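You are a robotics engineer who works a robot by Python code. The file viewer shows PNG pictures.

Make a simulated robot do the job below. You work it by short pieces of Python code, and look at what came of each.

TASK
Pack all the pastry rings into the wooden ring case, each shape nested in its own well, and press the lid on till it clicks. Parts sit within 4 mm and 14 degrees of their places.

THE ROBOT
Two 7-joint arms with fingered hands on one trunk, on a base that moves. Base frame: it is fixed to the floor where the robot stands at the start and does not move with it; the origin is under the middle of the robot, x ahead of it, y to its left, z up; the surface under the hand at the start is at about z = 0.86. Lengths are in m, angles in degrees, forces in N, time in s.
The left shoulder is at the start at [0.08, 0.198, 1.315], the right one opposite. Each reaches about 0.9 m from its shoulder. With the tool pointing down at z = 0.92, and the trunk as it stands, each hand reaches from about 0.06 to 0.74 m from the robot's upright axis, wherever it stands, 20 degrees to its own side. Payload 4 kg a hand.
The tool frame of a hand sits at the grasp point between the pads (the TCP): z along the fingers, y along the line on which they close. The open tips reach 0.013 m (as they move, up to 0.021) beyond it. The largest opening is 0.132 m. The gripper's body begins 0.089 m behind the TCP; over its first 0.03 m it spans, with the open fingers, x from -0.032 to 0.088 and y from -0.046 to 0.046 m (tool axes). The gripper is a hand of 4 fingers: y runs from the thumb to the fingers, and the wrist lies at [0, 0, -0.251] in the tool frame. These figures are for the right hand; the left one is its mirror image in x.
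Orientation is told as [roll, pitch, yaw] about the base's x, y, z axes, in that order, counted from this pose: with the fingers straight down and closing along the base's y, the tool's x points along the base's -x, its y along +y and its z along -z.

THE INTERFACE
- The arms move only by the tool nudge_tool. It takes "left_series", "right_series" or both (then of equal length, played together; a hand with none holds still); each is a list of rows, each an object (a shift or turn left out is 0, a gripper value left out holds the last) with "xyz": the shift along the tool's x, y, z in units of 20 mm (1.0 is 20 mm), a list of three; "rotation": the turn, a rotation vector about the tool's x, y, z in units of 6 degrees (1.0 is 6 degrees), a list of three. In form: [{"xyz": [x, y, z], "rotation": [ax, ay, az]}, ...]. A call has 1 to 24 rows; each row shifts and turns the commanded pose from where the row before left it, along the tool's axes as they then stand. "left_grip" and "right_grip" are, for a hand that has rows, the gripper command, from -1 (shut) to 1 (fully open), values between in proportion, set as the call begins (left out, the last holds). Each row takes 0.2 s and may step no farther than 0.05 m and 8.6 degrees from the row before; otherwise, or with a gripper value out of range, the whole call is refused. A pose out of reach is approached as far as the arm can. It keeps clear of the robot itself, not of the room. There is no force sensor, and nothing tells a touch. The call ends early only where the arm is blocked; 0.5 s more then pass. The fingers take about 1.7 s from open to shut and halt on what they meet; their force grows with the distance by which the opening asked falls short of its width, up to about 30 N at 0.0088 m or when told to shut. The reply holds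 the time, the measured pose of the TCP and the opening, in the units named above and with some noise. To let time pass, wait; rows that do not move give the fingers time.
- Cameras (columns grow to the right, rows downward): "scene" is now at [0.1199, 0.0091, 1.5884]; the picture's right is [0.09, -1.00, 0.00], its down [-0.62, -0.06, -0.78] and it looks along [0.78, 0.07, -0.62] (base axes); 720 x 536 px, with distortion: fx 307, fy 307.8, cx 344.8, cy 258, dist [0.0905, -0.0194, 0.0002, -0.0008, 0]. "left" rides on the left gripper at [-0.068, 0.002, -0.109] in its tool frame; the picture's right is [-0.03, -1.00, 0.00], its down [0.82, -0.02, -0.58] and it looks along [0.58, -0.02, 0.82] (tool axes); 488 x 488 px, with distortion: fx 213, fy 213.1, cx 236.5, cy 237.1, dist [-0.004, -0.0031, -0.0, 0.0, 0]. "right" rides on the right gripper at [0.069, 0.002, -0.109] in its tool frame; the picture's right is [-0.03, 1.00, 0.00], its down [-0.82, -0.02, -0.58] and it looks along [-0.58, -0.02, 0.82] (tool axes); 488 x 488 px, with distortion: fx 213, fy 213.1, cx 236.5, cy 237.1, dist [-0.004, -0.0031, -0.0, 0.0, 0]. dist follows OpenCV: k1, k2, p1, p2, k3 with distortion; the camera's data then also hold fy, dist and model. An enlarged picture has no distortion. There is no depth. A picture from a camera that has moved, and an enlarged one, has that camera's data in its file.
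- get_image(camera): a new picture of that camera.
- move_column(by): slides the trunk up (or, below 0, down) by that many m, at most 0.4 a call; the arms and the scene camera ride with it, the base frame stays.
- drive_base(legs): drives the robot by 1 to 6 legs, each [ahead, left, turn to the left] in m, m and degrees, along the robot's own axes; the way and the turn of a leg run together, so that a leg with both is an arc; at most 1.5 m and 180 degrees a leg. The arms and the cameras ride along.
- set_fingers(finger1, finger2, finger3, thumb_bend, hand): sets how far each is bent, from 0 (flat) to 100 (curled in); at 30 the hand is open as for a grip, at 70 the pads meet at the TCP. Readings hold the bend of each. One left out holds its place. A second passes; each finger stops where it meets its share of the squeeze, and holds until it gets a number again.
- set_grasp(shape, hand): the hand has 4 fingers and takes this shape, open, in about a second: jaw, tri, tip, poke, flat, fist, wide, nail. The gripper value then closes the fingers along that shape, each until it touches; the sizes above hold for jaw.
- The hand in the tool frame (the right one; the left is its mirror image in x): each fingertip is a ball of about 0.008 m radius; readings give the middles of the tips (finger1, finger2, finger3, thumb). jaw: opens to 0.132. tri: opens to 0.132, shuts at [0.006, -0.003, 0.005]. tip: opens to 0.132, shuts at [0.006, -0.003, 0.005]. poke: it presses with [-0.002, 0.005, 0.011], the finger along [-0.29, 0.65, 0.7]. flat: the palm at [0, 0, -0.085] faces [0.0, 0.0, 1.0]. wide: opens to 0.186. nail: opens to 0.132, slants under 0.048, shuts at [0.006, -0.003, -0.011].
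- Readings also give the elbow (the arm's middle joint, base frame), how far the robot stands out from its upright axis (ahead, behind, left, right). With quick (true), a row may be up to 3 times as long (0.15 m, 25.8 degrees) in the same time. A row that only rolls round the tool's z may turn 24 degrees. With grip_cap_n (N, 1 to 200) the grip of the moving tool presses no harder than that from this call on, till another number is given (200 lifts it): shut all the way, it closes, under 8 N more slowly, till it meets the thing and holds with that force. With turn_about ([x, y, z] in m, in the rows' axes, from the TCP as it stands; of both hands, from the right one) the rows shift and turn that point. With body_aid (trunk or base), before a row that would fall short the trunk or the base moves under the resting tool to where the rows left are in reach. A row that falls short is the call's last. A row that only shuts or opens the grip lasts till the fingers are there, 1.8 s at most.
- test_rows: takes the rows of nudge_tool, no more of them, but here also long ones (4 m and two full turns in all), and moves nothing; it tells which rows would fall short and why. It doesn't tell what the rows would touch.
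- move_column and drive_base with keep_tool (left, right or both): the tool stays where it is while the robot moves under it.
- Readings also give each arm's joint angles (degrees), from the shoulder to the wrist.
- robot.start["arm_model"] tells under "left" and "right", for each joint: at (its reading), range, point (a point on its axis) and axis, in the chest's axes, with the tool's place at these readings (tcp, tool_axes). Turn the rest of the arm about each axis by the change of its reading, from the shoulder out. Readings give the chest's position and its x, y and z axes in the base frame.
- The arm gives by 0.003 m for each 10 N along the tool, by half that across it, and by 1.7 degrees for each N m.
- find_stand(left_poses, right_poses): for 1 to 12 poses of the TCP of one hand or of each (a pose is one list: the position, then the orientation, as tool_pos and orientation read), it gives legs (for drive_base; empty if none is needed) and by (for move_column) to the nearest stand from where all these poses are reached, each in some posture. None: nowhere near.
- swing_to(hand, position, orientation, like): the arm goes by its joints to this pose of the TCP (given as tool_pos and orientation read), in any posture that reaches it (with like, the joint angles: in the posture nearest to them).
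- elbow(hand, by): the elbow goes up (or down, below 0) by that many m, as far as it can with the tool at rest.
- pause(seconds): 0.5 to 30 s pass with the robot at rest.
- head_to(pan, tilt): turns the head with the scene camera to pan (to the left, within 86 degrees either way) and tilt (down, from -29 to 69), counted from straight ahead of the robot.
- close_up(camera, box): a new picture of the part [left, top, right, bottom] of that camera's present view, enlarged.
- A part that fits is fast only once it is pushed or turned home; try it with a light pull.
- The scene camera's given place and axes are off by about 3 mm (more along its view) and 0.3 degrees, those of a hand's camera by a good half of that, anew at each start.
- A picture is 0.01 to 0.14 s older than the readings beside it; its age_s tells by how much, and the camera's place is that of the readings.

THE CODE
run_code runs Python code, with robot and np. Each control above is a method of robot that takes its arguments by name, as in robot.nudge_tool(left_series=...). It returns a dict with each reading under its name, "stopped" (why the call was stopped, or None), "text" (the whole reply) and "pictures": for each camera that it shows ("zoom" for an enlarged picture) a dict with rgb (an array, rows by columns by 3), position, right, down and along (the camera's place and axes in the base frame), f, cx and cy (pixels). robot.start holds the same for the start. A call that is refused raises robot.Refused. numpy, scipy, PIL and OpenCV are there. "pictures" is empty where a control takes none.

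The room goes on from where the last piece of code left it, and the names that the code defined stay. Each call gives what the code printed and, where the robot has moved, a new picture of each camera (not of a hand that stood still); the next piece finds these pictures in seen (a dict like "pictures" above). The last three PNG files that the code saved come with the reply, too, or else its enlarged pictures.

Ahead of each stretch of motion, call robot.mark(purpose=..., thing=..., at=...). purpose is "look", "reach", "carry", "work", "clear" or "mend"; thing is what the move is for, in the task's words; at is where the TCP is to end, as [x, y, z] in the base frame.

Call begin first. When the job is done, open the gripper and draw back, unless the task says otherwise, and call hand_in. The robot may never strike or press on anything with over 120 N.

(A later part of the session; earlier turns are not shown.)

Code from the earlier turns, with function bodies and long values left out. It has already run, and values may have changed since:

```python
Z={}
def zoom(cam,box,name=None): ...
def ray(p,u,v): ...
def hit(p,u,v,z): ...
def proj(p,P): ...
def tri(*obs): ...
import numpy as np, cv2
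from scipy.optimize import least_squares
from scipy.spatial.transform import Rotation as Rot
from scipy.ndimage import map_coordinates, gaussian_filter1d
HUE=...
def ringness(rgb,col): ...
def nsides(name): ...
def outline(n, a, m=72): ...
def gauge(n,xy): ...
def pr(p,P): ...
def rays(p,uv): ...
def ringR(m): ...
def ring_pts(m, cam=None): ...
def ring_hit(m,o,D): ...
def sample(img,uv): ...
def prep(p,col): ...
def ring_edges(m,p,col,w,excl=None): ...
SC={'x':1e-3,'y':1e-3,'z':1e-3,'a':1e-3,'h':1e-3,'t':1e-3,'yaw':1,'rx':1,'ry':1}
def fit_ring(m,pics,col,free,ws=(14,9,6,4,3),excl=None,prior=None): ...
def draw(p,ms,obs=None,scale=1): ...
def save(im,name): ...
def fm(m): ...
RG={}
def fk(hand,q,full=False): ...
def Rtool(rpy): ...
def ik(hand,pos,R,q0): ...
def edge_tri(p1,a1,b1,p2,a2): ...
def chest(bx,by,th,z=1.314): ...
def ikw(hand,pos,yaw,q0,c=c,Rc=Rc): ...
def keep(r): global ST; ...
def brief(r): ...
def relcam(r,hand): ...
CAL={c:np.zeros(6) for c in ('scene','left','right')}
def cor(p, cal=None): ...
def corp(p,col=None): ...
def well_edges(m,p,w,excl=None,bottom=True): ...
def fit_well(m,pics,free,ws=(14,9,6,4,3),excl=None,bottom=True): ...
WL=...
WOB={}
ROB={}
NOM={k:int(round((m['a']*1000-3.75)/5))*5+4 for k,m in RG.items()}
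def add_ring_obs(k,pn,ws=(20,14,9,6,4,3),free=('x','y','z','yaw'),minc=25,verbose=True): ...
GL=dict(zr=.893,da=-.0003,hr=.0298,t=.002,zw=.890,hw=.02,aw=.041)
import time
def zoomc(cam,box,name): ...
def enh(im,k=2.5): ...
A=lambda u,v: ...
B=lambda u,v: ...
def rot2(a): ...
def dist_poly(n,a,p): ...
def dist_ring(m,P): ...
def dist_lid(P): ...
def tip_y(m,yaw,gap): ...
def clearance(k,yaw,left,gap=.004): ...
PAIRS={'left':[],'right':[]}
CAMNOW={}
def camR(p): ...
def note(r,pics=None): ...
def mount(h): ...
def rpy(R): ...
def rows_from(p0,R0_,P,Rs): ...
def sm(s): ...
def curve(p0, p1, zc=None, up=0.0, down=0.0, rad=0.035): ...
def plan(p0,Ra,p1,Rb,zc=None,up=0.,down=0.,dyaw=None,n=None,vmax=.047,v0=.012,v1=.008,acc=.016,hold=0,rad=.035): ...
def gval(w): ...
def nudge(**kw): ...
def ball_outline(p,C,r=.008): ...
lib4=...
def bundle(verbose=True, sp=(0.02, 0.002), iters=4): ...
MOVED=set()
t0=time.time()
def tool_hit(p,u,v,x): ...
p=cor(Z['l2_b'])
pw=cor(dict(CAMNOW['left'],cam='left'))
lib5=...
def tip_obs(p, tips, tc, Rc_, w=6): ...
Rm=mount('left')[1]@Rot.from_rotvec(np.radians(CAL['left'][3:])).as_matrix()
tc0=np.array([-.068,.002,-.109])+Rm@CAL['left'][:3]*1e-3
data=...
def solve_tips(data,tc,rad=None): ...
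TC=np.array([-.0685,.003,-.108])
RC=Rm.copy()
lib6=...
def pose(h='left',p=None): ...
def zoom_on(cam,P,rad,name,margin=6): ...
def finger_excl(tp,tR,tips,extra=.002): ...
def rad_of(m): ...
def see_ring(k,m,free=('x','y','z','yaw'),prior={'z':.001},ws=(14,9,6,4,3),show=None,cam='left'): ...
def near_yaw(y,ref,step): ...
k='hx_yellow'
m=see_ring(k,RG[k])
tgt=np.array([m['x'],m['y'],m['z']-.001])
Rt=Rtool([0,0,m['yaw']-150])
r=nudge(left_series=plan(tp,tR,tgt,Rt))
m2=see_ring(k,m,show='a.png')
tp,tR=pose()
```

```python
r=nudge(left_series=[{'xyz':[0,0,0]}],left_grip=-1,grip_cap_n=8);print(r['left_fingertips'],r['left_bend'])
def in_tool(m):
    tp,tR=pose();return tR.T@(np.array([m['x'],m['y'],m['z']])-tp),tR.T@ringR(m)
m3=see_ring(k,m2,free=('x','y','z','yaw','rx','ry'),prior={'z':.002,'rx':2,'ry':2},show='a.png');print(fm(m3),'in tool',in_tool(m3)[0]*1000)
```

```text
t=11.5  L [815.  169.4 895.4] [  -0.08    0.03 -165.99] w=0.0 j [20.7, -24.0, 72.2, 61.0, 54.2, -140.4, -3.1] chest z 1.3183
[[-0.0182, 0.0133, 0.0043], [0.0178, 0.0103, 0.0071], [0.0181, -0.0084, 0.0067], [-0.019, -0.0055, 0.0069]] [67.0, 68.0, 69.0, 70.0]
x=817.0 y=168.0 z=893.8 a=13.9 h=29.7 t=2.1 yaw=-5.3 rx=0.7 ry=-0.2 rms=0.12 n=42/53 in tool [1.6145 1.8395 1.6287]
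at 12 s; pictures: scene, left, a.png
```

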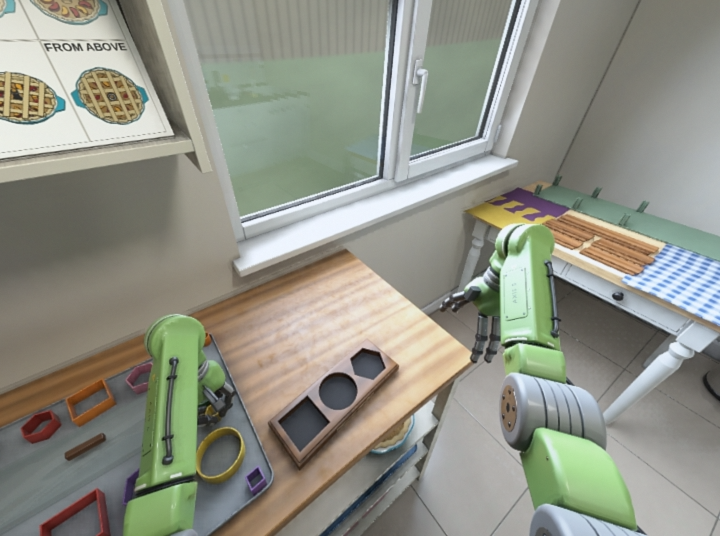

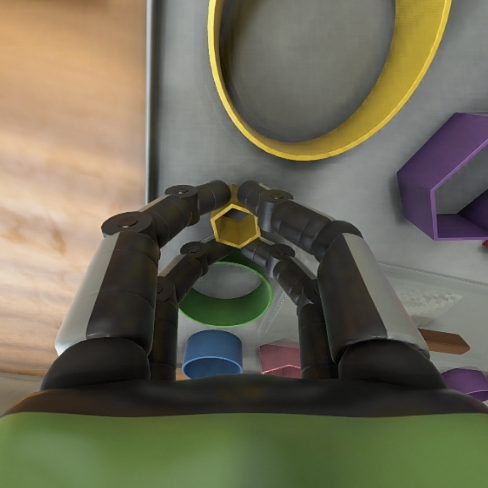

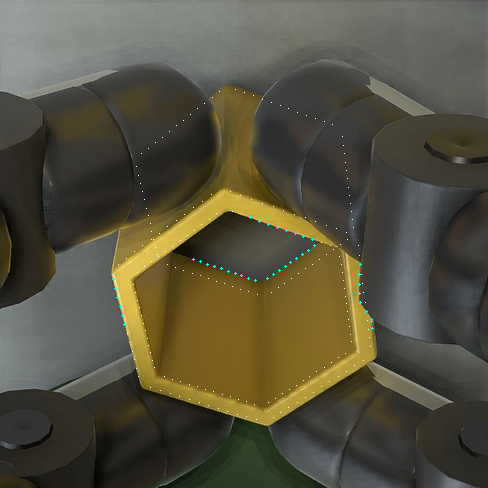

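```python
lib7=r'''
def finger_excl(tp,tR,tips,extra=.0008):
    caps=[]
    for f in tips:
        f=np.array(f);sg=1 if f[1]>0 else -1;sl=np.radians(np.interp(abs(f[1]),[.01,.028,.05,.074],[42,37,17,-15])-(8 if sg<0 else 0))
        k1=f+np.array([0,sg*np.sin(sl),-np.cos(sl)])*.026;k2=np.array([f[0],sg*np.interp(abs(f[1]),[.01,.028,.074],[.042,.052,.057]),-.05]);k3=np.array([f[0],sg*.036,-.09])
        for a,b,r_ in ((f,k1,.008),(k1,k2,.011),(k2,k3,.013)):
            for s in np.linspace(0,1,10): caps.append(np.r_[tp+tR@(a+s*(b-a)),r_+extra])
    caps=np.array(caps)
    def ex(p,uv,P):
        o=p['position'];D=P-o;L=np.linalg.norm(D,axis=1);D=D/L[:,None];V=caps[:,:3]-o;s=D@V.T
        d2=(V*V).sum(1)[None]-s*s
        return ((d2<caps[:,3]**2)&(s<L[:,None])).any(1)
    return ex
def rim_edges(m,p,col,w,excl=None):
    # both borders of the lit top rim, where a wall of the same ring lies beside it
    P,T,K=ring_pts(m,p['position']);uv=pr(p,P);t=pr(p,P+T*1e-4)-uv;t/=np.linalg.norm(t,axis=1,keepdims=True)+1e-12
    nr=np.c_[t[:,1],-t[:,0]];n0=(K==0).sum();other=uv.copy();other[:n0]=uv[2*n0:3*n0];other[2*n0:3*n0]=uv[:n0]
    wd=((uv-other)*nr).sum(1);nr[wd<0]*=-1;H,W=p['rgb'].shape[:2]
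    ok=((K==0)|(K==2))&ring_hit(m,p['position'],rays(p,uv+nr*5))&(uv[:,0]>3)&(uv[:,0]<W-4)&(uv[:,1]>3)&(uv[:,1]<H-4)&(np.abs(wd)>4)
    if excl is not None: ok&=~excl(p,uv,P)
    idx=np.where(ok)[0]
    if len(idx)==0: return idx,np.zeros((0,2)),np.zeros((0,2)),0
    s=np.arange(-w-2,w+2.01,.5);Q=uv[idx,None]+s[None,:,None]*nr[idx,None]
    M=sample(p['m_'+col],Q);G=-np.gradient(gaussian_filter1d(sample(p['lab'],Q)[...,0],1.5,axis=1),axis=1)
    j=np.clip((G*np.exp(-.5*(s/(w*1.2))**2)*M).argmax(1),3,len(s)-4);ii=np.arange(len(idx));good=(G[ii,j]>.5)&(M[ii,j+3]>.6)&(M[ii,j-3]>.6)
    return idx[good],(uv[idx]+s[j][:,None]*nr[idx])[good],nr[idx][good],len(idx)
def fit_ring2(m,pics,col,free,ws=(14,9,6,4,3),excl=None,prior=None,rim=.35):
    m=dict(m);free=[f for f in free if not(f=='yaw' and m['n']==0)];m0=dict(m)
    for w in ws:
        obs=[(p,)+ring_edges(m,p,col,w,excl) for p in pics];wt=[1]*len(obs)
        if rim: obs+=[(p,)+rim_edges(m,p,col,w,excl) for p in pics];wt+=[rim]*len(pics)
        def res(x):
            mm=dict(m)
            for f,v in zip(free,x): mm[f]=m.get(f,0)+v*SC[f]
            out=[((pr(p,ring_pts(mm,p['position'])[0][i])-E)*nr).sum(1)*g for (p,i,E,nr,_),g in zip(obs,wt) if len(i)]
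            out.append(np.array(x)*.02)
            if prior: out.append(np.array([(mm[f]-m0.get(f,0))/sg for f,sg in prior.items()]))
            return np.concatenate(out)
        r=least_squares(res,np.zeros(len(free)),loss='cauchy',f_scale=max(.7,w/5))
        for f,v in zip(free,r.x): m[f]=m.get(f,0)+v*SC[f]
    m['rms']=float(np.median(np.abs(r.fun))*1.48);m['cnt']=sum(len(o[1]) for o in obs);m['of']=sum(o[4] for o in obs)
    return m,obs
def see_ring(k,m,free=('x','y','z','yaw'),prior={'z':.001},ws=(14,9,6,4,3),show=None,cam='left',rim=.35):
    p=corp(zoom_on(cam,[m['x'],m['y'],m['z']],rad_of(m)+.006,'tmp_'+cam),k[3:]);tp,tR=pose()
    mm,obs=fit_ring2(m,[p],k[3:],list(free),ws=ws,prior=prior,excl=finger_excl(tp,tR,ST['left_fingertips']),rim=rim)
    if show: save(draw(p,[mm],obs),show)
    return mm
ALL6=('x','y','z','yaw','rx','ry')
def in_tool(m):
    tp,tR=pose();return tR.T@(np.array([m['x'],m['y'],m['z']])-tp),tR.T@ringR(m)
def from_tool(m,h):
    tp,tR=pose();c=tp+tR@h[0];R=tR@h[1]
    z=R[:,2];ax=np.cross([0,0,1.],z);rv=ax/max(np.linalg.norm(ax),1e-9)*np.arcsin(min(1,np.linalg.norm(ax)))
    Q=Rot.from_rotvec(rv).as_matrix().T@R
    return dict(m,x=c[0],y=c[1],z=c[2],rx=np.degrees(rv[0]),ry=np.degrees(rv[1]),yaw=np.degrees(np.arctan2(Q[1,0],Q[0,0])))
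'''
open('lib7.py','w').write(lib7); exec(lib7)
for rim in (0,.35):
    m4=see_ring(k,dict(m3,rx=0,ry=0),free=ALL6,prior={'z':.003,'rx':3,'ry':3},show='a.png',rim=rim);print(fm(m4),'in tool',in_tool(m4)[0]*1000)
zoom_on('right',[m4['x'],m4['y'],m4['z']],.03,'tmp_r');save(Z['tmp_r']['rgb'],'b.png')
```

```text
x=815.9 y=168.0 z=896.0 a=13.9 h=29.7 t=2.1 yaw=-5.7 rx=-0.1 ry=0.0 rms=0.10 n=68/86 in tool [ 0.5534  1.5001 -0.619 ]
x=815.9 y=168.0 z=896.0 a=13.9 h=29.7 t=2.1 yaw=-5.7 rx=-0.1 ry=0.0 rms=0.15 n=141/160 in tool [ 0.5532  1.5133 -0.607 ]
at 12 s; pictures: a.png, b.png
```

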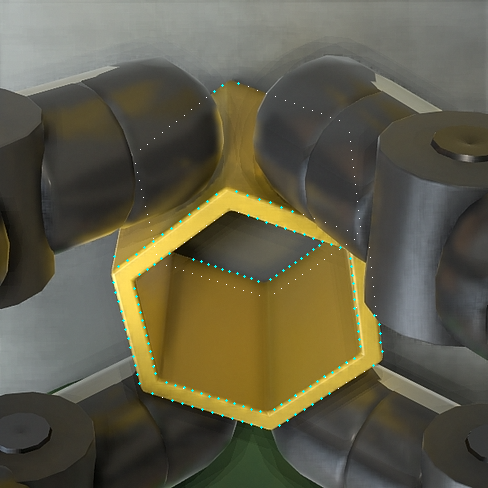

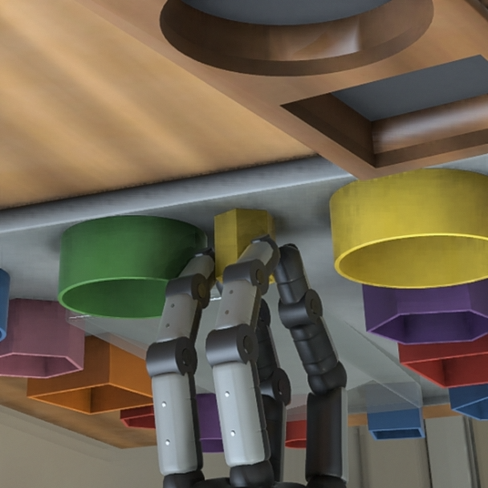

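```python
lib8=r'''
NAME={'sq':'square','hx':'hexagon','rd':'round'}
def label(k): return '%s %s ring'%(k[3:],NAME[k[:2]])
def tool_for(hand,w,ztop,ref_yaw,level=1.):
    # tool pose that puts the held ring over the well w with its top at ztop
    n=w['n'];Rh=hand[1]
    y_in=rpy(Rot.from_euler('z',0).as_matrix()@Rh.T)[2]  # tool yaw when the ring's yaw is 0
    ry=near_yaw(w['yaw'],ref_yaw-y_in,360/n) if n else ref_yaw-y_in
    R=Rot.from_euler('z',ry,degrees=True).as_matrix()@Rh.T
    e=rpy(R);R=Rtool([e[0]*level,e[1]*level,e[2]])
    return np.array([w['x'],w['y'],ztop])-R@hand[0],R
def see_well(s,show=None,excl=None,free=('x','y','z','yaw'),ws=(14,9,6,4,3),bottom=True):
    w=WL[s];p=corp(zoom_on('left',[w['x'],w['y'],w['z']],rad_of(w)+.006,'tmp_w'));tp,tR=pose()
    fe=finger_excl(tp,tR,ST['left_fingertips'],.002)
    def ex(p,uv,P):
        e=fe(p,uv,P)
        for m in excl or []:
            mm=dict(m,a=m['a']+.0015,t=m['t']+.003,z=m['z']+.001,h=m['h']+.002);e|=ring_hit(mm,p['position'],rays(p,uv))&~((P[:,2]>w['z']-.001)&~ring_hit(dict(mm,h=max(.001,mm['z']-w['z'])),p['position'],rays(p,uv)))
        return e
    mm,obs=fit_well(w,[p],list(free),ws=ws,excl=ex,bottom=bottom)
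    if show: save(draw(p,[],obs),show)
    return mm
'''
open('lib8.py','w').write(lib8); exec(lib8)
HAND=in_tool(m4);MOVED.add(k);SEAT=lambda w: w['z']-w['h']+GL['hr']
tp,tR=pose();tgt,Rt=tool_for(HAND,WL['hx'],SEAT(WL['hx'])+.034,-205,level=0);print(tgt,rpy(Rt))
rows=plan(tp,tR,tgt,Rt,zc=.955,up=.033,down=.004);print(len(rows),robot.test_rows(left_series=rows)['text'][:60])
robot.mark(purpose='carry',thing=label(k),at=[tgt[0],tgt[1],tgt[2]-.034])
r=nudge(left_series=rows);print(r['left_fingertips'])
m5=see_ring(k,from_tool(m4,HAND),free=ALL6,prior={'z':.003,'rx':3,'ry':3},show='a.png');print(fm(m5),'in tool',in_tool(m5)[0]*1000)
w=see_well('hx',show='b.png',excl=[m5]);print(fm(w),'\n',fm(WL['hx']))
```

```text
[ 0.7158 -0.1857  0.9325] [  0.       0.     149.1432]
12 every row is in reach
left fingertips at the last pose, as n
t=15.2  L [ 717.4 -186.8  933.6] [ -0.05  -0.12 149.66] w=0.0 j [-21.7, 24.1, 48.5, 31.3, 47.5, -130.7, -11.9] chest z 1.3154
[[-0.0182, 0.0088, 0.0039], [0.0185, 0.0053, 0.0044], [0.0182, -0.0063, 0.0042], [-0.0192, -0.0027, 0.0042]]
x=717.9 y=-188.7 z=932.5 a=13.9 h=29.7 t=2.1 yaw=-52.6 rx=2.5 ry=-0.5 rms=0.50 n=55/107 in tool [1.3705 1.4237 1.137 ]
x=715.0 y=-187.6 z=890.0 a=40.9 h=19.9 t=0.0 yaw=9.5 rms=0.16 n=44/44 
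 x=715.5 y=-187.3 z=889.4 a=40.9 h=19.9 t=0.0 yaw=9.5 rms=0.00 n=0/0
at 15 s; pictures: scene, left, a.png, b.png
```

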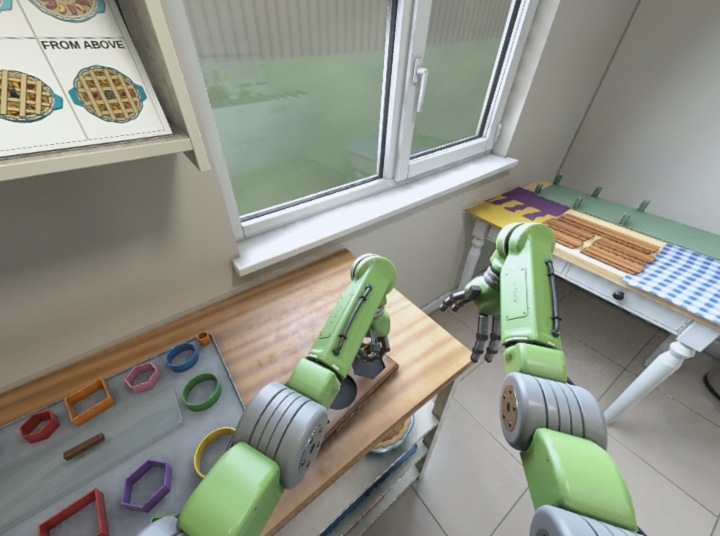

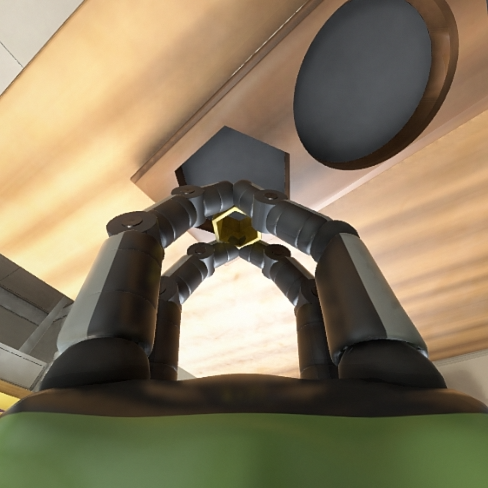

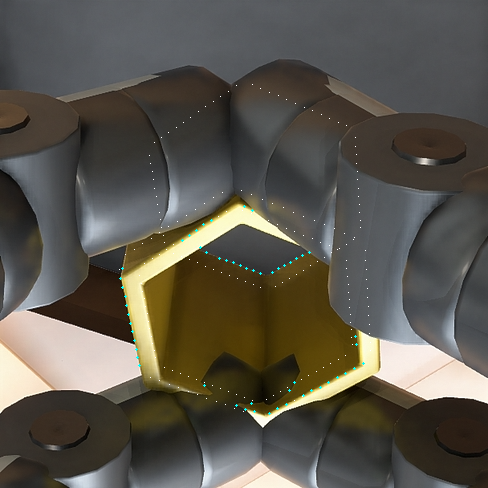

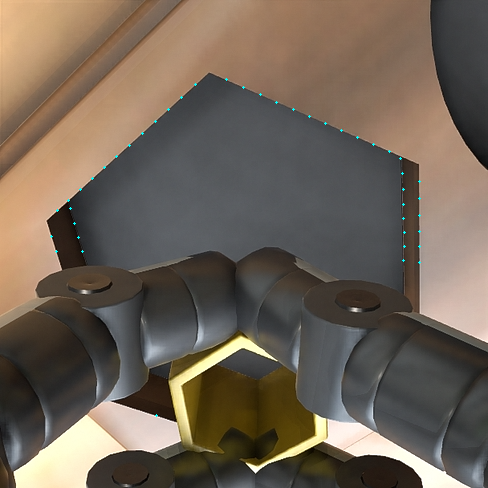

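```python
pr_=corp(zoom_on('right',[m5['x'],m5['y'],m5['z']-.01],.05,'tmp_r'),'yellow');ps_=corp(zoom_on('scene',[m5['x'],m5['y'],m5['z']],.04,'tmp_s'),'yellow')
save(cv2.resize(draw(pr_,[m5])[::-1,::-1],None,fx=1.8,fy=1.8),'a.png');save(draw(ps_,[m5]),'b.png')
pl_=cor(Z['tmp_left']);save(cv2.resize(pl_['rgb'],None,fx=2,fy=2,interpolation=cv2.INTER_CUBIC),'c.png')
```

```text
at 15 s; pictures: a.png, b.png, c.png
```

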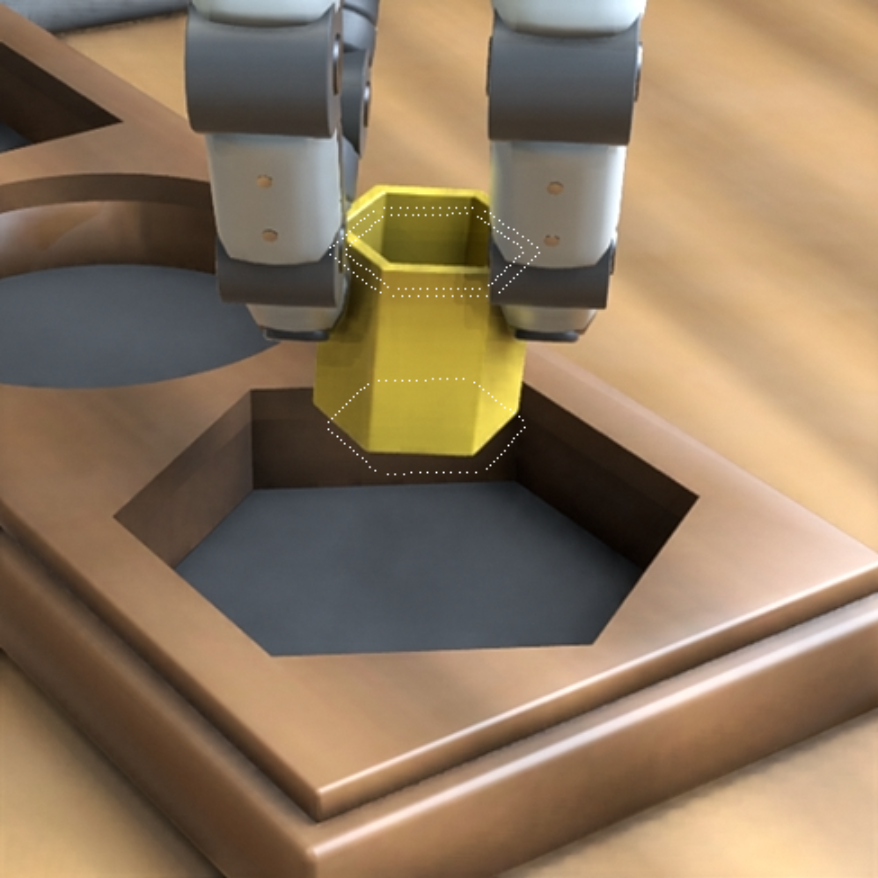

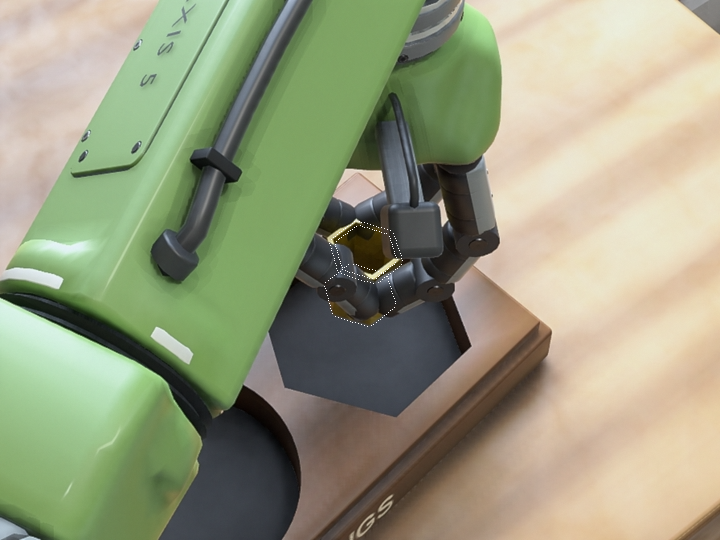

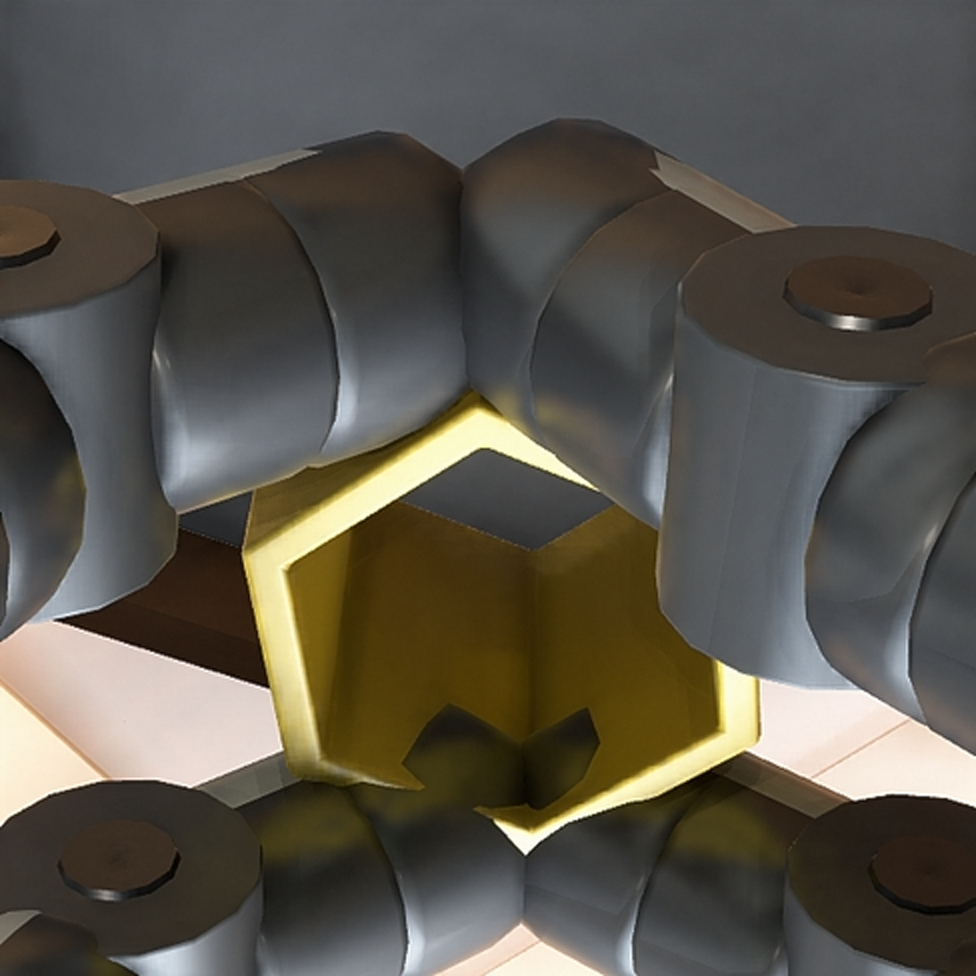

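```python
lib9=r'''
ADJ={}
def pkey(p): return (p['cam'],)+tuple(np.round(p['position'],4))+tuple(np.round(p['along'],4))
def cor(p,cal=None):
    c=cal[p['cam']] if cal else CAL[p['cam']]+ADJ.get(pkey(p),0)
    R=camR(p);R2=R@Rot.from_rotvec(np.radians(c[3:])).as_matrix()
    q=dict(p);q['position']=p['position']+R@c[:3]*1e-3;q['right'],q['down'],q['along']=R2.T;q['raw']=p
    return q
def zoom_on(cam,P,rad,name,margin=6,dzs=(0,-.03)):
    p=cor(dict(CAMNOW[cam] if cam=='left' else robot.get_image(camera=cam)['pictures'][cam],cam=cam))
    pts=np.array([np.array(P)+[rad*np.cos(t),rad*np.sin(t),dz] for t in np.arange(12)*np.pi/6 for dz in dzs])
    H,W=p['rgb'].shape[:2];pts=pts[(pts-p['position'])@p['along']>.03]
    if len(pts)<4: return None
    uv=proj(dict(p,dist=None) if cam!='scene' else p,pts);lo=np.clip(uv.min(0)-margin,0,[W,H]);hi=np.clip(uv.max(0)+margin,0,[W,H]);c=(lo+hi)/2
    if (hi-lo).min()<12: return None
    hw=max((hi-lo)[0],(hi-lo)[1]*W/H,W/6)/2;hh=hw*H/W;hw=min(hw,W/2);hh=min(hh,H/2)
    c=np.clip(c,[hw,hh],[W-hw,H-hh])
    return zoomc(cam,[c[0]-hw,c[1]-hh,c[0]+hw,c[1]+hh],name)
PLACED={}
def occluders(cam,extra):
    tp,tR=pose();fe=finger_excl(tp,tR,ST['left_fingertips'],.0025);ms=list(PLACED.values())+list(extra)
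    def ex(p,uv,P):
        e=fe(p,uv,P)
        if cam=='left': e|=((P-p['position'])@p['down'])/((P-p['position'])@p['along'])>.6
        for m in ms:
            mm=dict(m,a=m['a']+.001,t=m['t']+.002,z=m['z']+.001)
            for zz in np.unique(np.round(P[:,2],4)):
                g=(np.round(P[:,2],4)==zz)&~e
                if g.any() and mm['z']>zz: e[g]|=ring_hit(dict(mm,h=min(m['h']+.002,mm['z']-zz)),p['position'],rays(p,uv[g]))
        return e
    return ex
def locate(cam,extra=(),wells=('sq','rd','hx'),show=None,ws=(10,6,4,3),verbose=True):
    pics={}
    for s in wells:
        w=WL[s];p=zoom_on(cam,[w['x'],w['y'],w['z']],rad_of(w)+.004,'loc_%s_%s'%(cam,s),dzs=(0,-.02))
        if p is not None: prep(p,None);pics[s]=p
    key=pkey(p0_:=list(pics.values())[0]);ADJ[key]=ADJ.get(key,np.zeros(6));sig=np.array([1.2,1.2,1.2,.12,.12,.12])
    for w in ws:
        ex=occluders(cam,extra);obs={s:well_edges(WL[s],cor(p),w,ex,bottom=w<7) for s,p in pics.items()}
        P={s:ring_pts(WL[s],cor(p)['position'])[0][obs[s][0]] for s,p in pics.items()}
        def res(x):
            return np.concatenate([((pr(cor(p,{cam:CAL[cam]+x}),P[s])-obs[s][1])*obs[s][2]).sum(1) for s,p in pics.items() if len(P[s])]+[x/sig*.7])
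        r_=least_squares(res,ADJ[key],loss='cauchy',f_scale=max(.7,w/5),diff_step=None,x_scale=sig);ADJ[key]=r_.x
    if verbose: print('locate',cam,ADJ[key].round(2),{s:len(o[0]) for s,o in obs.items()},'rms %.2f'%(np.median(np.abs(r_.fun))*1.48))
    if show:
        ims=[]
        for s,p in pics.items(): q=cor(p);ims.append(draw(q,[],[(q,)+obs[s]]))
        save(np.hstack(ims),show)
def see2(k,m,free=ALL6,prior={'z':.003,'rx':3,'ry':3},ws=(14,9,6,4,3),show=None,cams=('left','right'),excl2=None):
    ps=[corp(zoom_on(c,[m['x'],m['y'],m['z']],rad_of(m)+.006,'tmp_'+c),k[3:]) for c in cams];tp,tR=pose()
    fe=finger_excl(tp,tR,ST['left_fingertips'])
    ex=fe if excl2 is None else (lambda p,uv,P: fe(p,uv,P)|excl2(p,uv,P))
    mm,obs=fit_ring2(m,ps,k[3:],list(free),ws=ws,prior=prior,excl=ex)
    if show: save(np.hstack([cv2.resize(draw(p,[mm],obs)[::-1,::-1] if p['cam']=='right' else draw(p,[mm],obs),(600,600)) for p in ps]),show)
    return mm
def off(m,s):
    w=WL[s];b=np.array([m['x'],m['y'],m['z']])-ringR(m)[:,2]*m['h'];st=360/m['n'] if m['n'] else 360
    return 'off top (%.1f,%.1f) bottom (%.1f,%.1f) above floor %.1f yaw %.1f tilt (%.1f,%.1f) rms %.2f n %d/%d'%((m['x']-w['x'])*1e3,(m['y']-w['y'])*1e3,(b[0]-w['x'])*1e3,(b[1]-w['y'])*1e3,(b[2]-w['z']+w['h'])*1e3,(m['yaw']-w['yaw']+st/2)%st-st/2 if m['n'] else 0,m.get('rx',0),m.get('ry',0),m['rms'],m['cnt'],m['of'])
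'''
open('lib9.py','w').write(lib9); exec(lib9)
t0=time.time();locate('left',[m5],show='a.png');locate('right',[m5],show='b.png')
for cams in (('left',),('right',),('left','right')):
    m6=see2(k,dict(m5,z=m5['z']+.001),cams=cams,show='c.png');print(cams,off(m6,'hx'),in_tool(m6)[0]*1000)
print(time.time()-t0)
```

```text
locate left [ 0.67  0.32  0.64  0.13 -0.05  0.05] {'sq': 2, 'rd': 97, 'hx': 44} rms 0.28
locate right [-0.6   1.08  1.92  0.03  0.02 -0.09] {'sq': 90, 'rd': 68, 'hx': 86} rms 0.19
('left',) off top (2.8,-1.0) bottom (3.0,0.3) above floor 33.3 yaw -2.1 tilt (2.5,-0.3) rms 0.48 n 52/106 [1.1349 1.3975 0.7909]
('right',) off top (2.8,-0.5) bottom (1.4,0.7) above floor 36.9 yaw -2.6 tilt (2.3,2.7) rms 0.05 n 62/66 [ 0.8493  0.9724 -2.7935]
('left', 'right') off top (1.3,0.4) bottom (1.2,1.2) above floor 36.6 yaw -1.9 tilt (1.4,0.1) rms 1.11 n 124/178 [-0.9121  0.9397 -2.5792]
14.510318756103516
at 15 s; pictures: a.png, b.png, c.png
```

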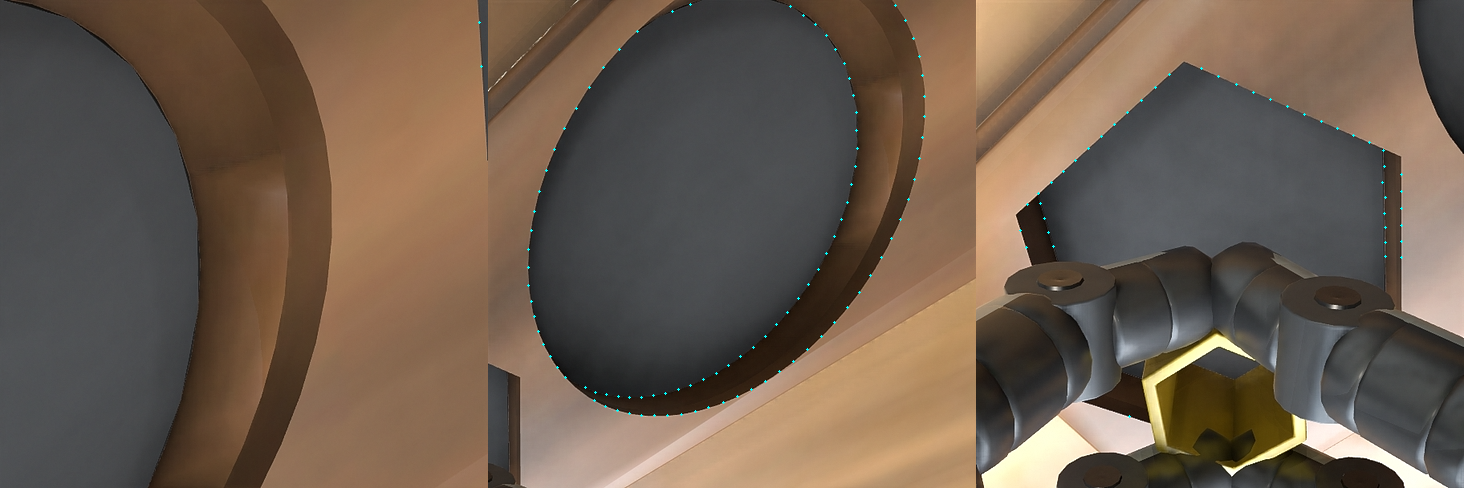

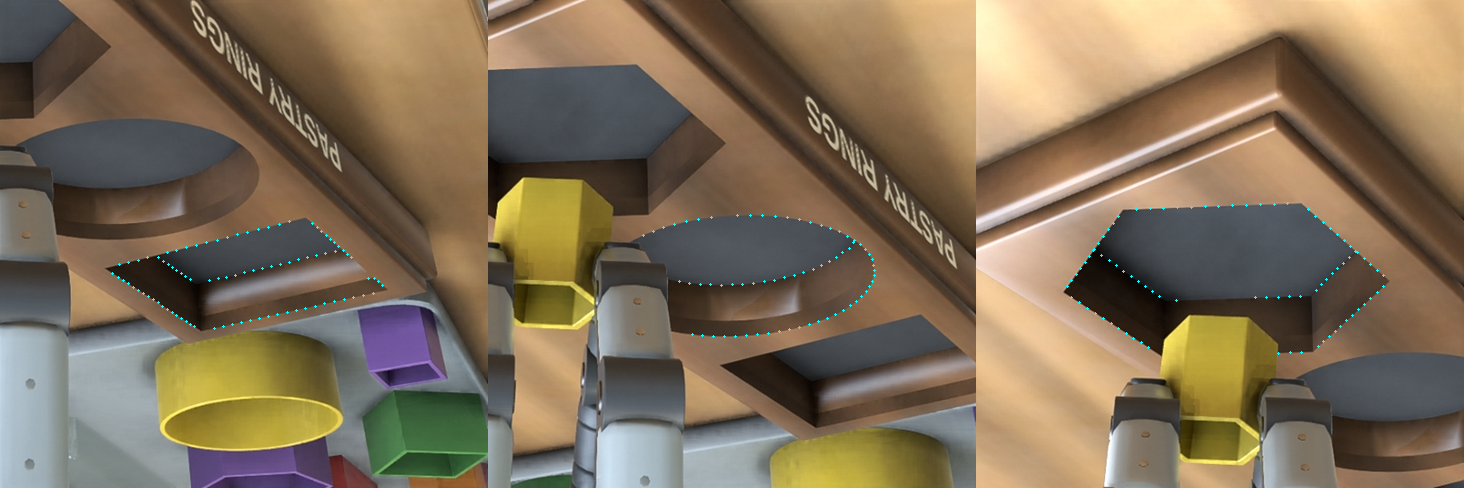

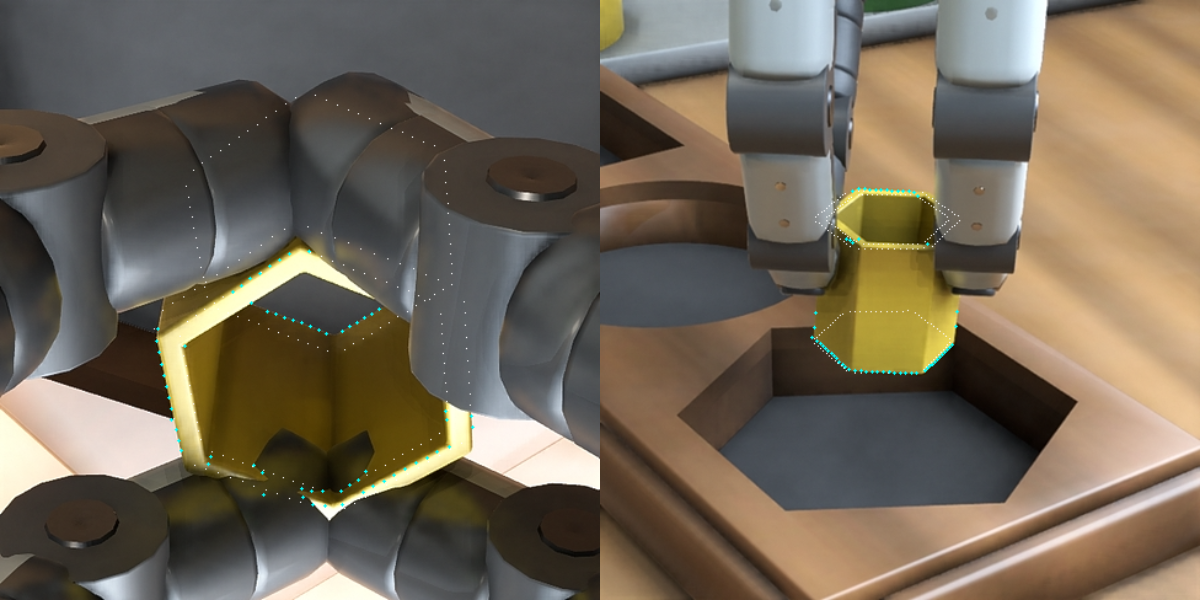

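```python
def ringness(rgb,col):
    hsv=cv2.cvtColor(rgb.astype(np.float32)/255,cv2.COLOR_RGB2HSV)
    h0,dh,s0=HUE[col];hi=np.clip((hsv[...,2]-.75)/.15,0,1)
    if col=='yellow': h0=h0+7*hi; s0=s0*(1-.65*hi)
    elif col!='orange': s0=s0*(1-.4*hi)
    d=np.abs((hsv[...,0]-h0+180)%360-180)
    return np.clip((dh*1.5-d)/(dh*0.7),0,1)*np.clip((hsv[...,1]-s0*0.6)/(s0*0.6),0,1)
m6=see2(k,dict(m5,z=m5['z']+.002),cams=('right',),prior={'z':.002,'rx':5,'ry':5})
for cams in (('left',),('left','right')):
    m7=see2(k,m6,cams=cams,show='c.png',prior={'z':.005,'rx':5,'ry':5});print(cams,off(m7,'hx'),in_tool(m7)[0]*1000)
```

```text
('left',) off top (3.0,-0.2) bottom (1.5,1.1) above floor 36.8 yaw -2.3 tilt (2.6,2.9) rms 0.24 n 95/129 [ 0.8778  0.6493 -2.7248]
('left', 'right') off top (3.0,-0.3) bottom (1.5,1.1) above floor 36.7 yaw -2.3 tilt (2.7,2.9) rms 0.23 n 154/197 [ 0.9639  0.6613 -2.602 ]
at 15 s; pictures: c.png
```

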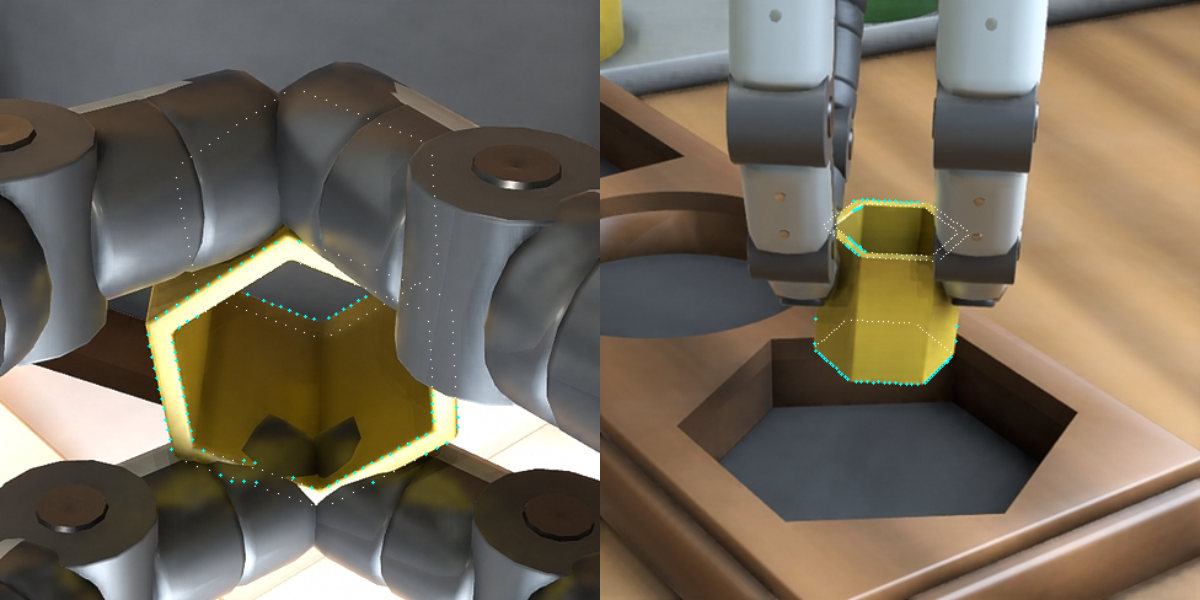

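```python
HAND=in_tool(m7);tp,tR=pose();tgt,Rt=tool_for(HAND,WL['hx'],SEAT(WL['hx'])+.0006,rpy(tR)[2]);print(tgt,rpy(Rt))
robot.mark(purpose='carry',thing=label(k),at=tgt.tolist())
r=nudge(left_series=plan(tp,tR,tgt,Rt,v1=.004,acc=.01));print(r['left_fingertips'])
g=from_tool(m7,HAND);locate('left',[g]);locate('right',[g]);g=from_tool(m7,HAND)
m8=see2(k,g,show='c.png');print(off(m8,'hx'),in_tool(m8)[0]*1000)
```

```text
[ 0.7151 -0.1864  0.897 ] [  0.8148   3.6053 151.8656]
t=16.4  L [ 714.5 -187.1  896.1] [  0.61   4.22 151.61] w=0.0 j [-22.8, 18.2, 46.4, 38.0, 40.3, -122.0, -14.4] chest z 1.3155
[[-0.0172, 0.0077, 0.0038], [0.0185, 0.0053, 0.0044], [0.0182, -0.0063, 0.0042], [-0.0192, -0.0027, 0.0042]]
locate left [ 1.12 -0.18 -0.99  0.15 -0.04 -0.11] {'rd': 68, 'hx': 30} rms 0.19
locate right [-0.59  0.99  1.86  0.02  0.03 -0.09] {'sq': 87, 'rd': 49, 'hx': 60} rms 0.11
off top (-2.4,1.3) bottom (-1.1,0.9) above floor 0.1 yaw -0.1 tilt (-0.8,-2.7) rms 0.82 n 143/184 [-0.5671  0.7832 -2.6908]
at 16 s; pictures: scene, left, c.png
```

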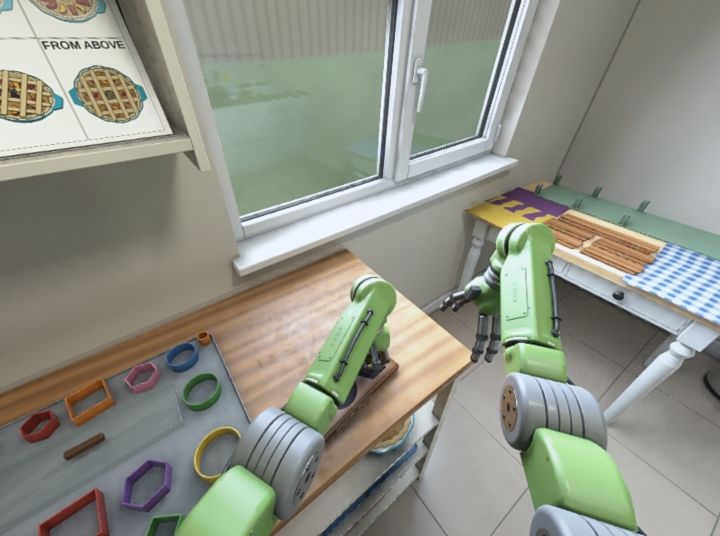

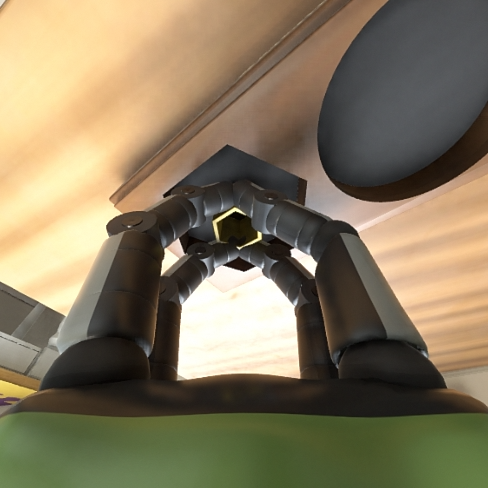

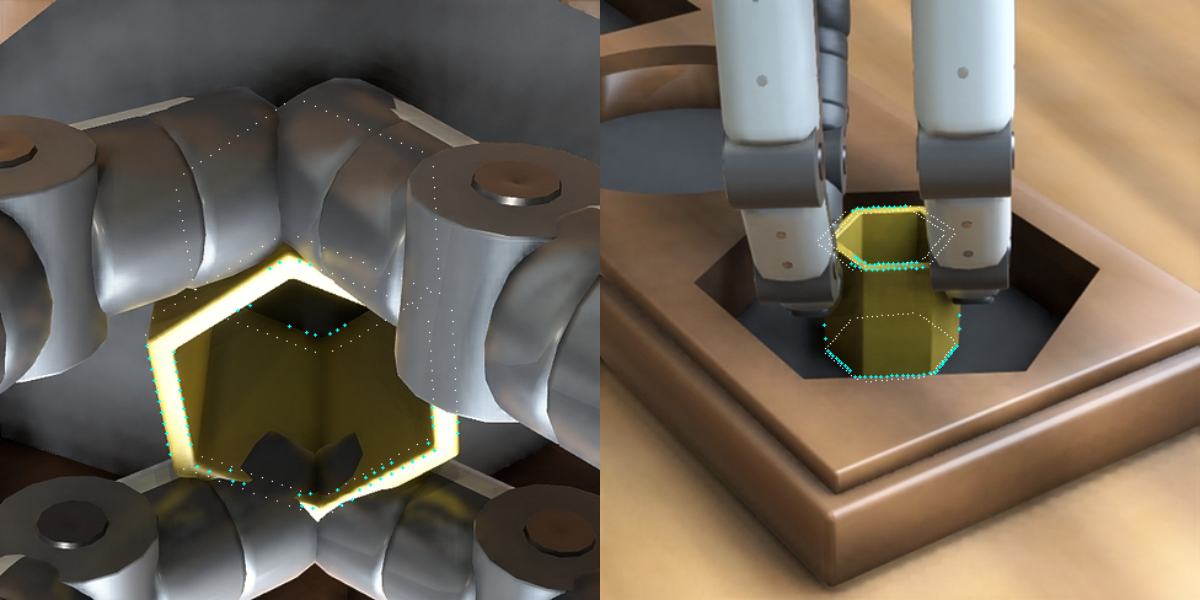

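```python
lib10=r'''
def case_excl(p,uv,P):
    o=p['position'];zt=GL['zw'];D=P-o;X=o+D*((zt-o[2])/D[:,2:3]);inside=np.zeros(len(P),bool)
    for w in WL.values(): inside|=gauge(w['n'],(X[:,:2]-[w['x'],w['y']])@rot2(w['yaw']))<w['a']-.001
    return (P[:,2]<zt)&~inside&(P[:,1]<.08)
def gen_edges(m,p,w,excl=None):
    prep(p,None)
    P,T,K=ring_pts(m,p['position']);uv=pr(p,P);t=pr(p,P+T*1e-4)-uv;t/=np.linalg.norm(t,axis=1,keepdims=True)+1e-12
    nr=np.c_[t[:,1],-t[:,0]];o=p['position'];H,W=p['rgb'].shape[:2]
    A=ring_hit(m,o,rays(p,uv+nr*.6));B=ring_hit(m,o,rays(p,uv-nr*.6));nr[A&~B]*=-1
    n0=(K==0).sum();other=uv.copy();other[:n0]=uv[2*n0:3*n0];other[2*n0:3*n0]=uv[:n0];top=(K==0)|(K==2)
    wd=((uv-other)*nr).sum(1);nr[top&(wd<0)]*=-1
    sil=(A!=B)&~ring_hit(m,o,rays(p,uv+nr*3))
    ok=(sil|(top&ring_hit(m,o,rays(p,uv+nr*4))))&(uv[:,0]>3)&(uv[:,0]<W-4)&(uv[:,1]>3)&(uv[:,1]<H-4)
    if excl is not None: ok&=~excl(p,uv,P)
    idx=np.where(ok)[0]
    if len(idx)==0: return idx,np.zeros((0,2)),np.zeros((0,2)),0
    s=np.arange(-w-1,w+1.01,.5);Q=uv[idx,None]+s[None,:,None]*nr[idx,None]
    L=sample(p['lab'],Q);g=np.gradient(L,axis=1);G=np.linalg.norm(g*[1,.7,.7],axis=2)
    G=np.where(top[idx,None]&(g[...,0]>0),G*.45,G)
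    j=(np.sqrt(G)*np.exp(-.5*(s/(w*.9))**2)).argmax(1);ii=np.arange(len(idx))
    for _ in range(3):
        j=np.clip(j,1,len(s)-2);j=j+(G[ii,j+1]>G[ii,j])*1-((G[ii,j-1]>G[ii,j])&(G[ii,j+1]<=G[ii,j]))*1
    good=(j>0)&(j<len(s)-1);j=np.clip(j,1,len(s)-2);a,b,c=G[ii,j-1],G[ii,j],G[ii,j+1];den=a-2*b+c;good&=(b>.7)&(den<0)
    of=np.where(den<-1e-6,.5*(a-c)/np.where(den<-1e-6,den,-1),0).clip(-1,1)
    return idx[good],(uv[idx]+(s[j]+of*.5)[:,None]*nr[idx])[good],nr[idx][good],len(idx)
def fit_gen(m,pics,free,ws=(8,5,3,2.5),excl=None,prior=None):
    m=dict(m);free=[f for f in free if not(f=='yaw' and m['n']==0)];m0=dict(m)
    for w in ws:
        obs=[(p,)+gen_edges(m,p,w,excl) for p in pics]
        def res(x):
            mm=dict(m)
            for f,v in zip(free,x): mm[f]=m.get(f,0)+v*SC[f]
            out=[((pr(p,ring_pts(mm,p['position'])[0][i])-E)*nr).sum(1) for p,i,E,nr,_ in obs if len(i)]+[np.array(x)*.02]
            if prior: out.append(np.array([(mm[f]-m0.get(f,0))/sg for f,sg in prior.items() if f in free]))
            return np.concatenate(out)
        r=least_squares(res,np.zeros(len(free)),loss='cauchy',f_scale=max(.7,w/4))
        for f,v in zip(free,r.x): m[f]=m.get(f,0)+v*SC[f]
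    m['rms']=float(np.median(np.abs(r.fun))*1.48);m['cnt']=int((np.abs(r.fun[:sum(len(o[1]) for o in obs)])<1).sum());m['of']=sum(o[4] for o in obs)
    return m,obs
def see2(k,m,free=ALL6,prior={'z':.003,'rx':3,'ry':3},show=None,cams=('left','right'),colour=True):
    ps=[corp(zoom_on(c,[m['x'],m['y'],m['z']],rad_of(m)+.006,'tmp_'+c),k[3:]) for c in cams];tp,tR=pose()
    fe=finger_excl(tp,tR,ST['left_fingertips']);others=[q for j,q in PLACED.items() if j!=k]
    def ex(p,uv,P):
        e=fe(p,uv,P)|case_excl(p,uv,P)
        if p['cam']=='left': e|=((P-p['position'])@p['down'])/((P-p['position'])@p['along'])>.6
        for q in others:
            for lo,hi in ((-9,q['z']-.02),(q['z']-.02,q['z']-.01),(q['z']-.01,q['z']-.003)):
                g=(P[:,2]>=lo)&(P[:,2]<hi)&~e
                if g.any(): e[g]|=ring_hit(dict(q,h=min(q['h'],q['z']-P[g,2].mean())),p['position'],rays(p,uv[g]))
        return e
    c=[fit_gen(m,ps,list(free),ws=(10,7,5,3,2.5),excl=ex,prior=prior)]
    if colour:
        m1,_=fit_ring2(m,ps,k[3:],list(free),prior={a:b for a,b in prior.items() if a in free},excl=ex);c.append(fit_gen(m1,ps,list(free),ws=(5,3,2.5),excl=ex,prior=prior))
    mm,obs=max(c,key=lambda t:t[0]['cnt']/max(t[0]['of'],1))
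    if show: save(np.hstack([cv2.resize(draw(p,[mm],obs)[::-1,::-1] if p['cam']=='right' else draw(p,[mm],obs),(600,600)) for p in ps]),show)
    return mm
'''
open('lib10.py','w').write(lib10); exec(lib10)
print('as held before',off(g,'hx'))
m8=see2(k,g,show='c.png');print(off(m8,'hx'),in_tool(m8)[0]*1000)
```

```text
as held before off top (-1.0,0.7) bottom (-0.8,0.6) above floor 0.1 yaw -0.2 tilt (-0.1,-0.5) rms 0.23 n 154/197
off top (-0.8,0.7) bottom (-0.7,0.7) above floor 0.1 yaw -0.4 tilt (0.0,-0.1) rms 0.30 n 168/200 [ 1.2065  0.5484 -2.5284]
at 16 s; pictures: c.png
```

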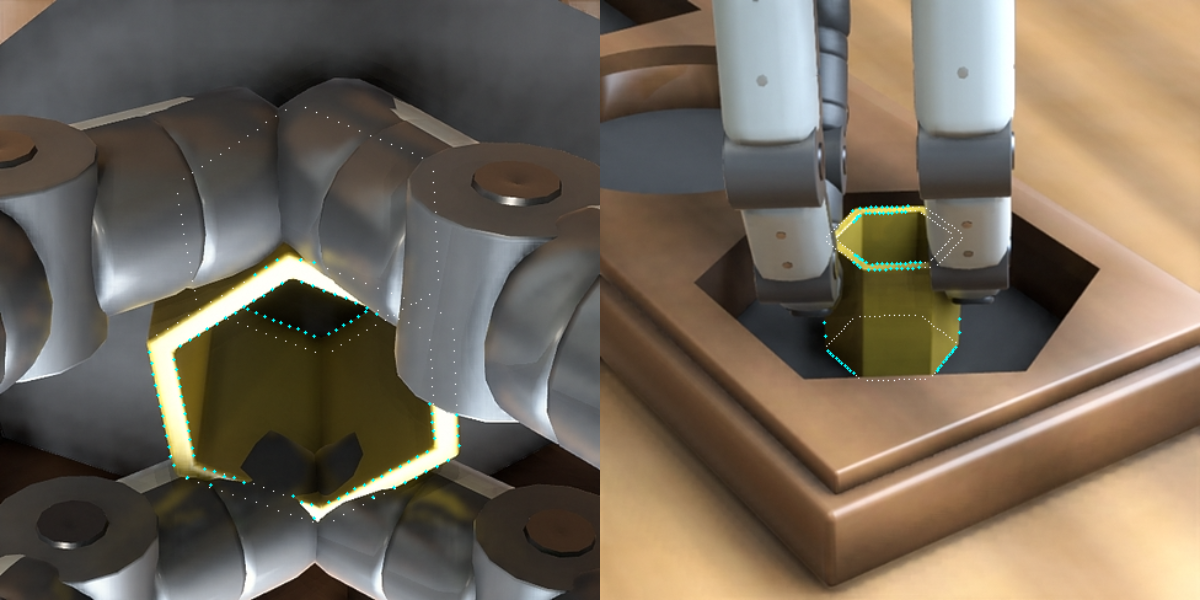

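```python
robot.mark(purpose='clear',thing=label(k),at=pose()[0].tolist())
r=nudge(left_series=[{'xyz':[0,0,0]}],left_grip=gval(.026));print(r['left_fingertips'])
locate('left',[m8]);locate('right',[m8])
m9=see2(k,dict(m8,rx=0,ry=0),show='c.png');print(off(m9,'hx'))
```

```text
t=17.4  L [ 714.5 -186.6  897.6] [  0.59   4.23 151.57] w=28.0 j [-22.9, 18.1, 46.4, 38.0, 40.2, -122.0, -14.5] chest z 1.3154
[[-0.0182, 0.0205, 0.0045], [0.0181, 0.0213, 0.0051], [0.0178, -0.0209, 0.005], [-0.0195, -0.022, 0.005]]
locate left [ 0.64 -1.6   0.79  0.16 -0.01 -0.12] {'rd': 67, 'hx': 28} rms 0.19
locate right [-0.74  1.01  1.94  0.02  0.04 -0.08] {'sq': 84, 'rd': 47, 'hx': 52} rms 0.12
off top (-1.2,1.1) bottom (-1.3,1.1) above floor -0.0 yaw -6.6 tilt (0.1,0.2) rms 0.27 n 263/270
at 17 s; pictures: scene, left, c.png
```

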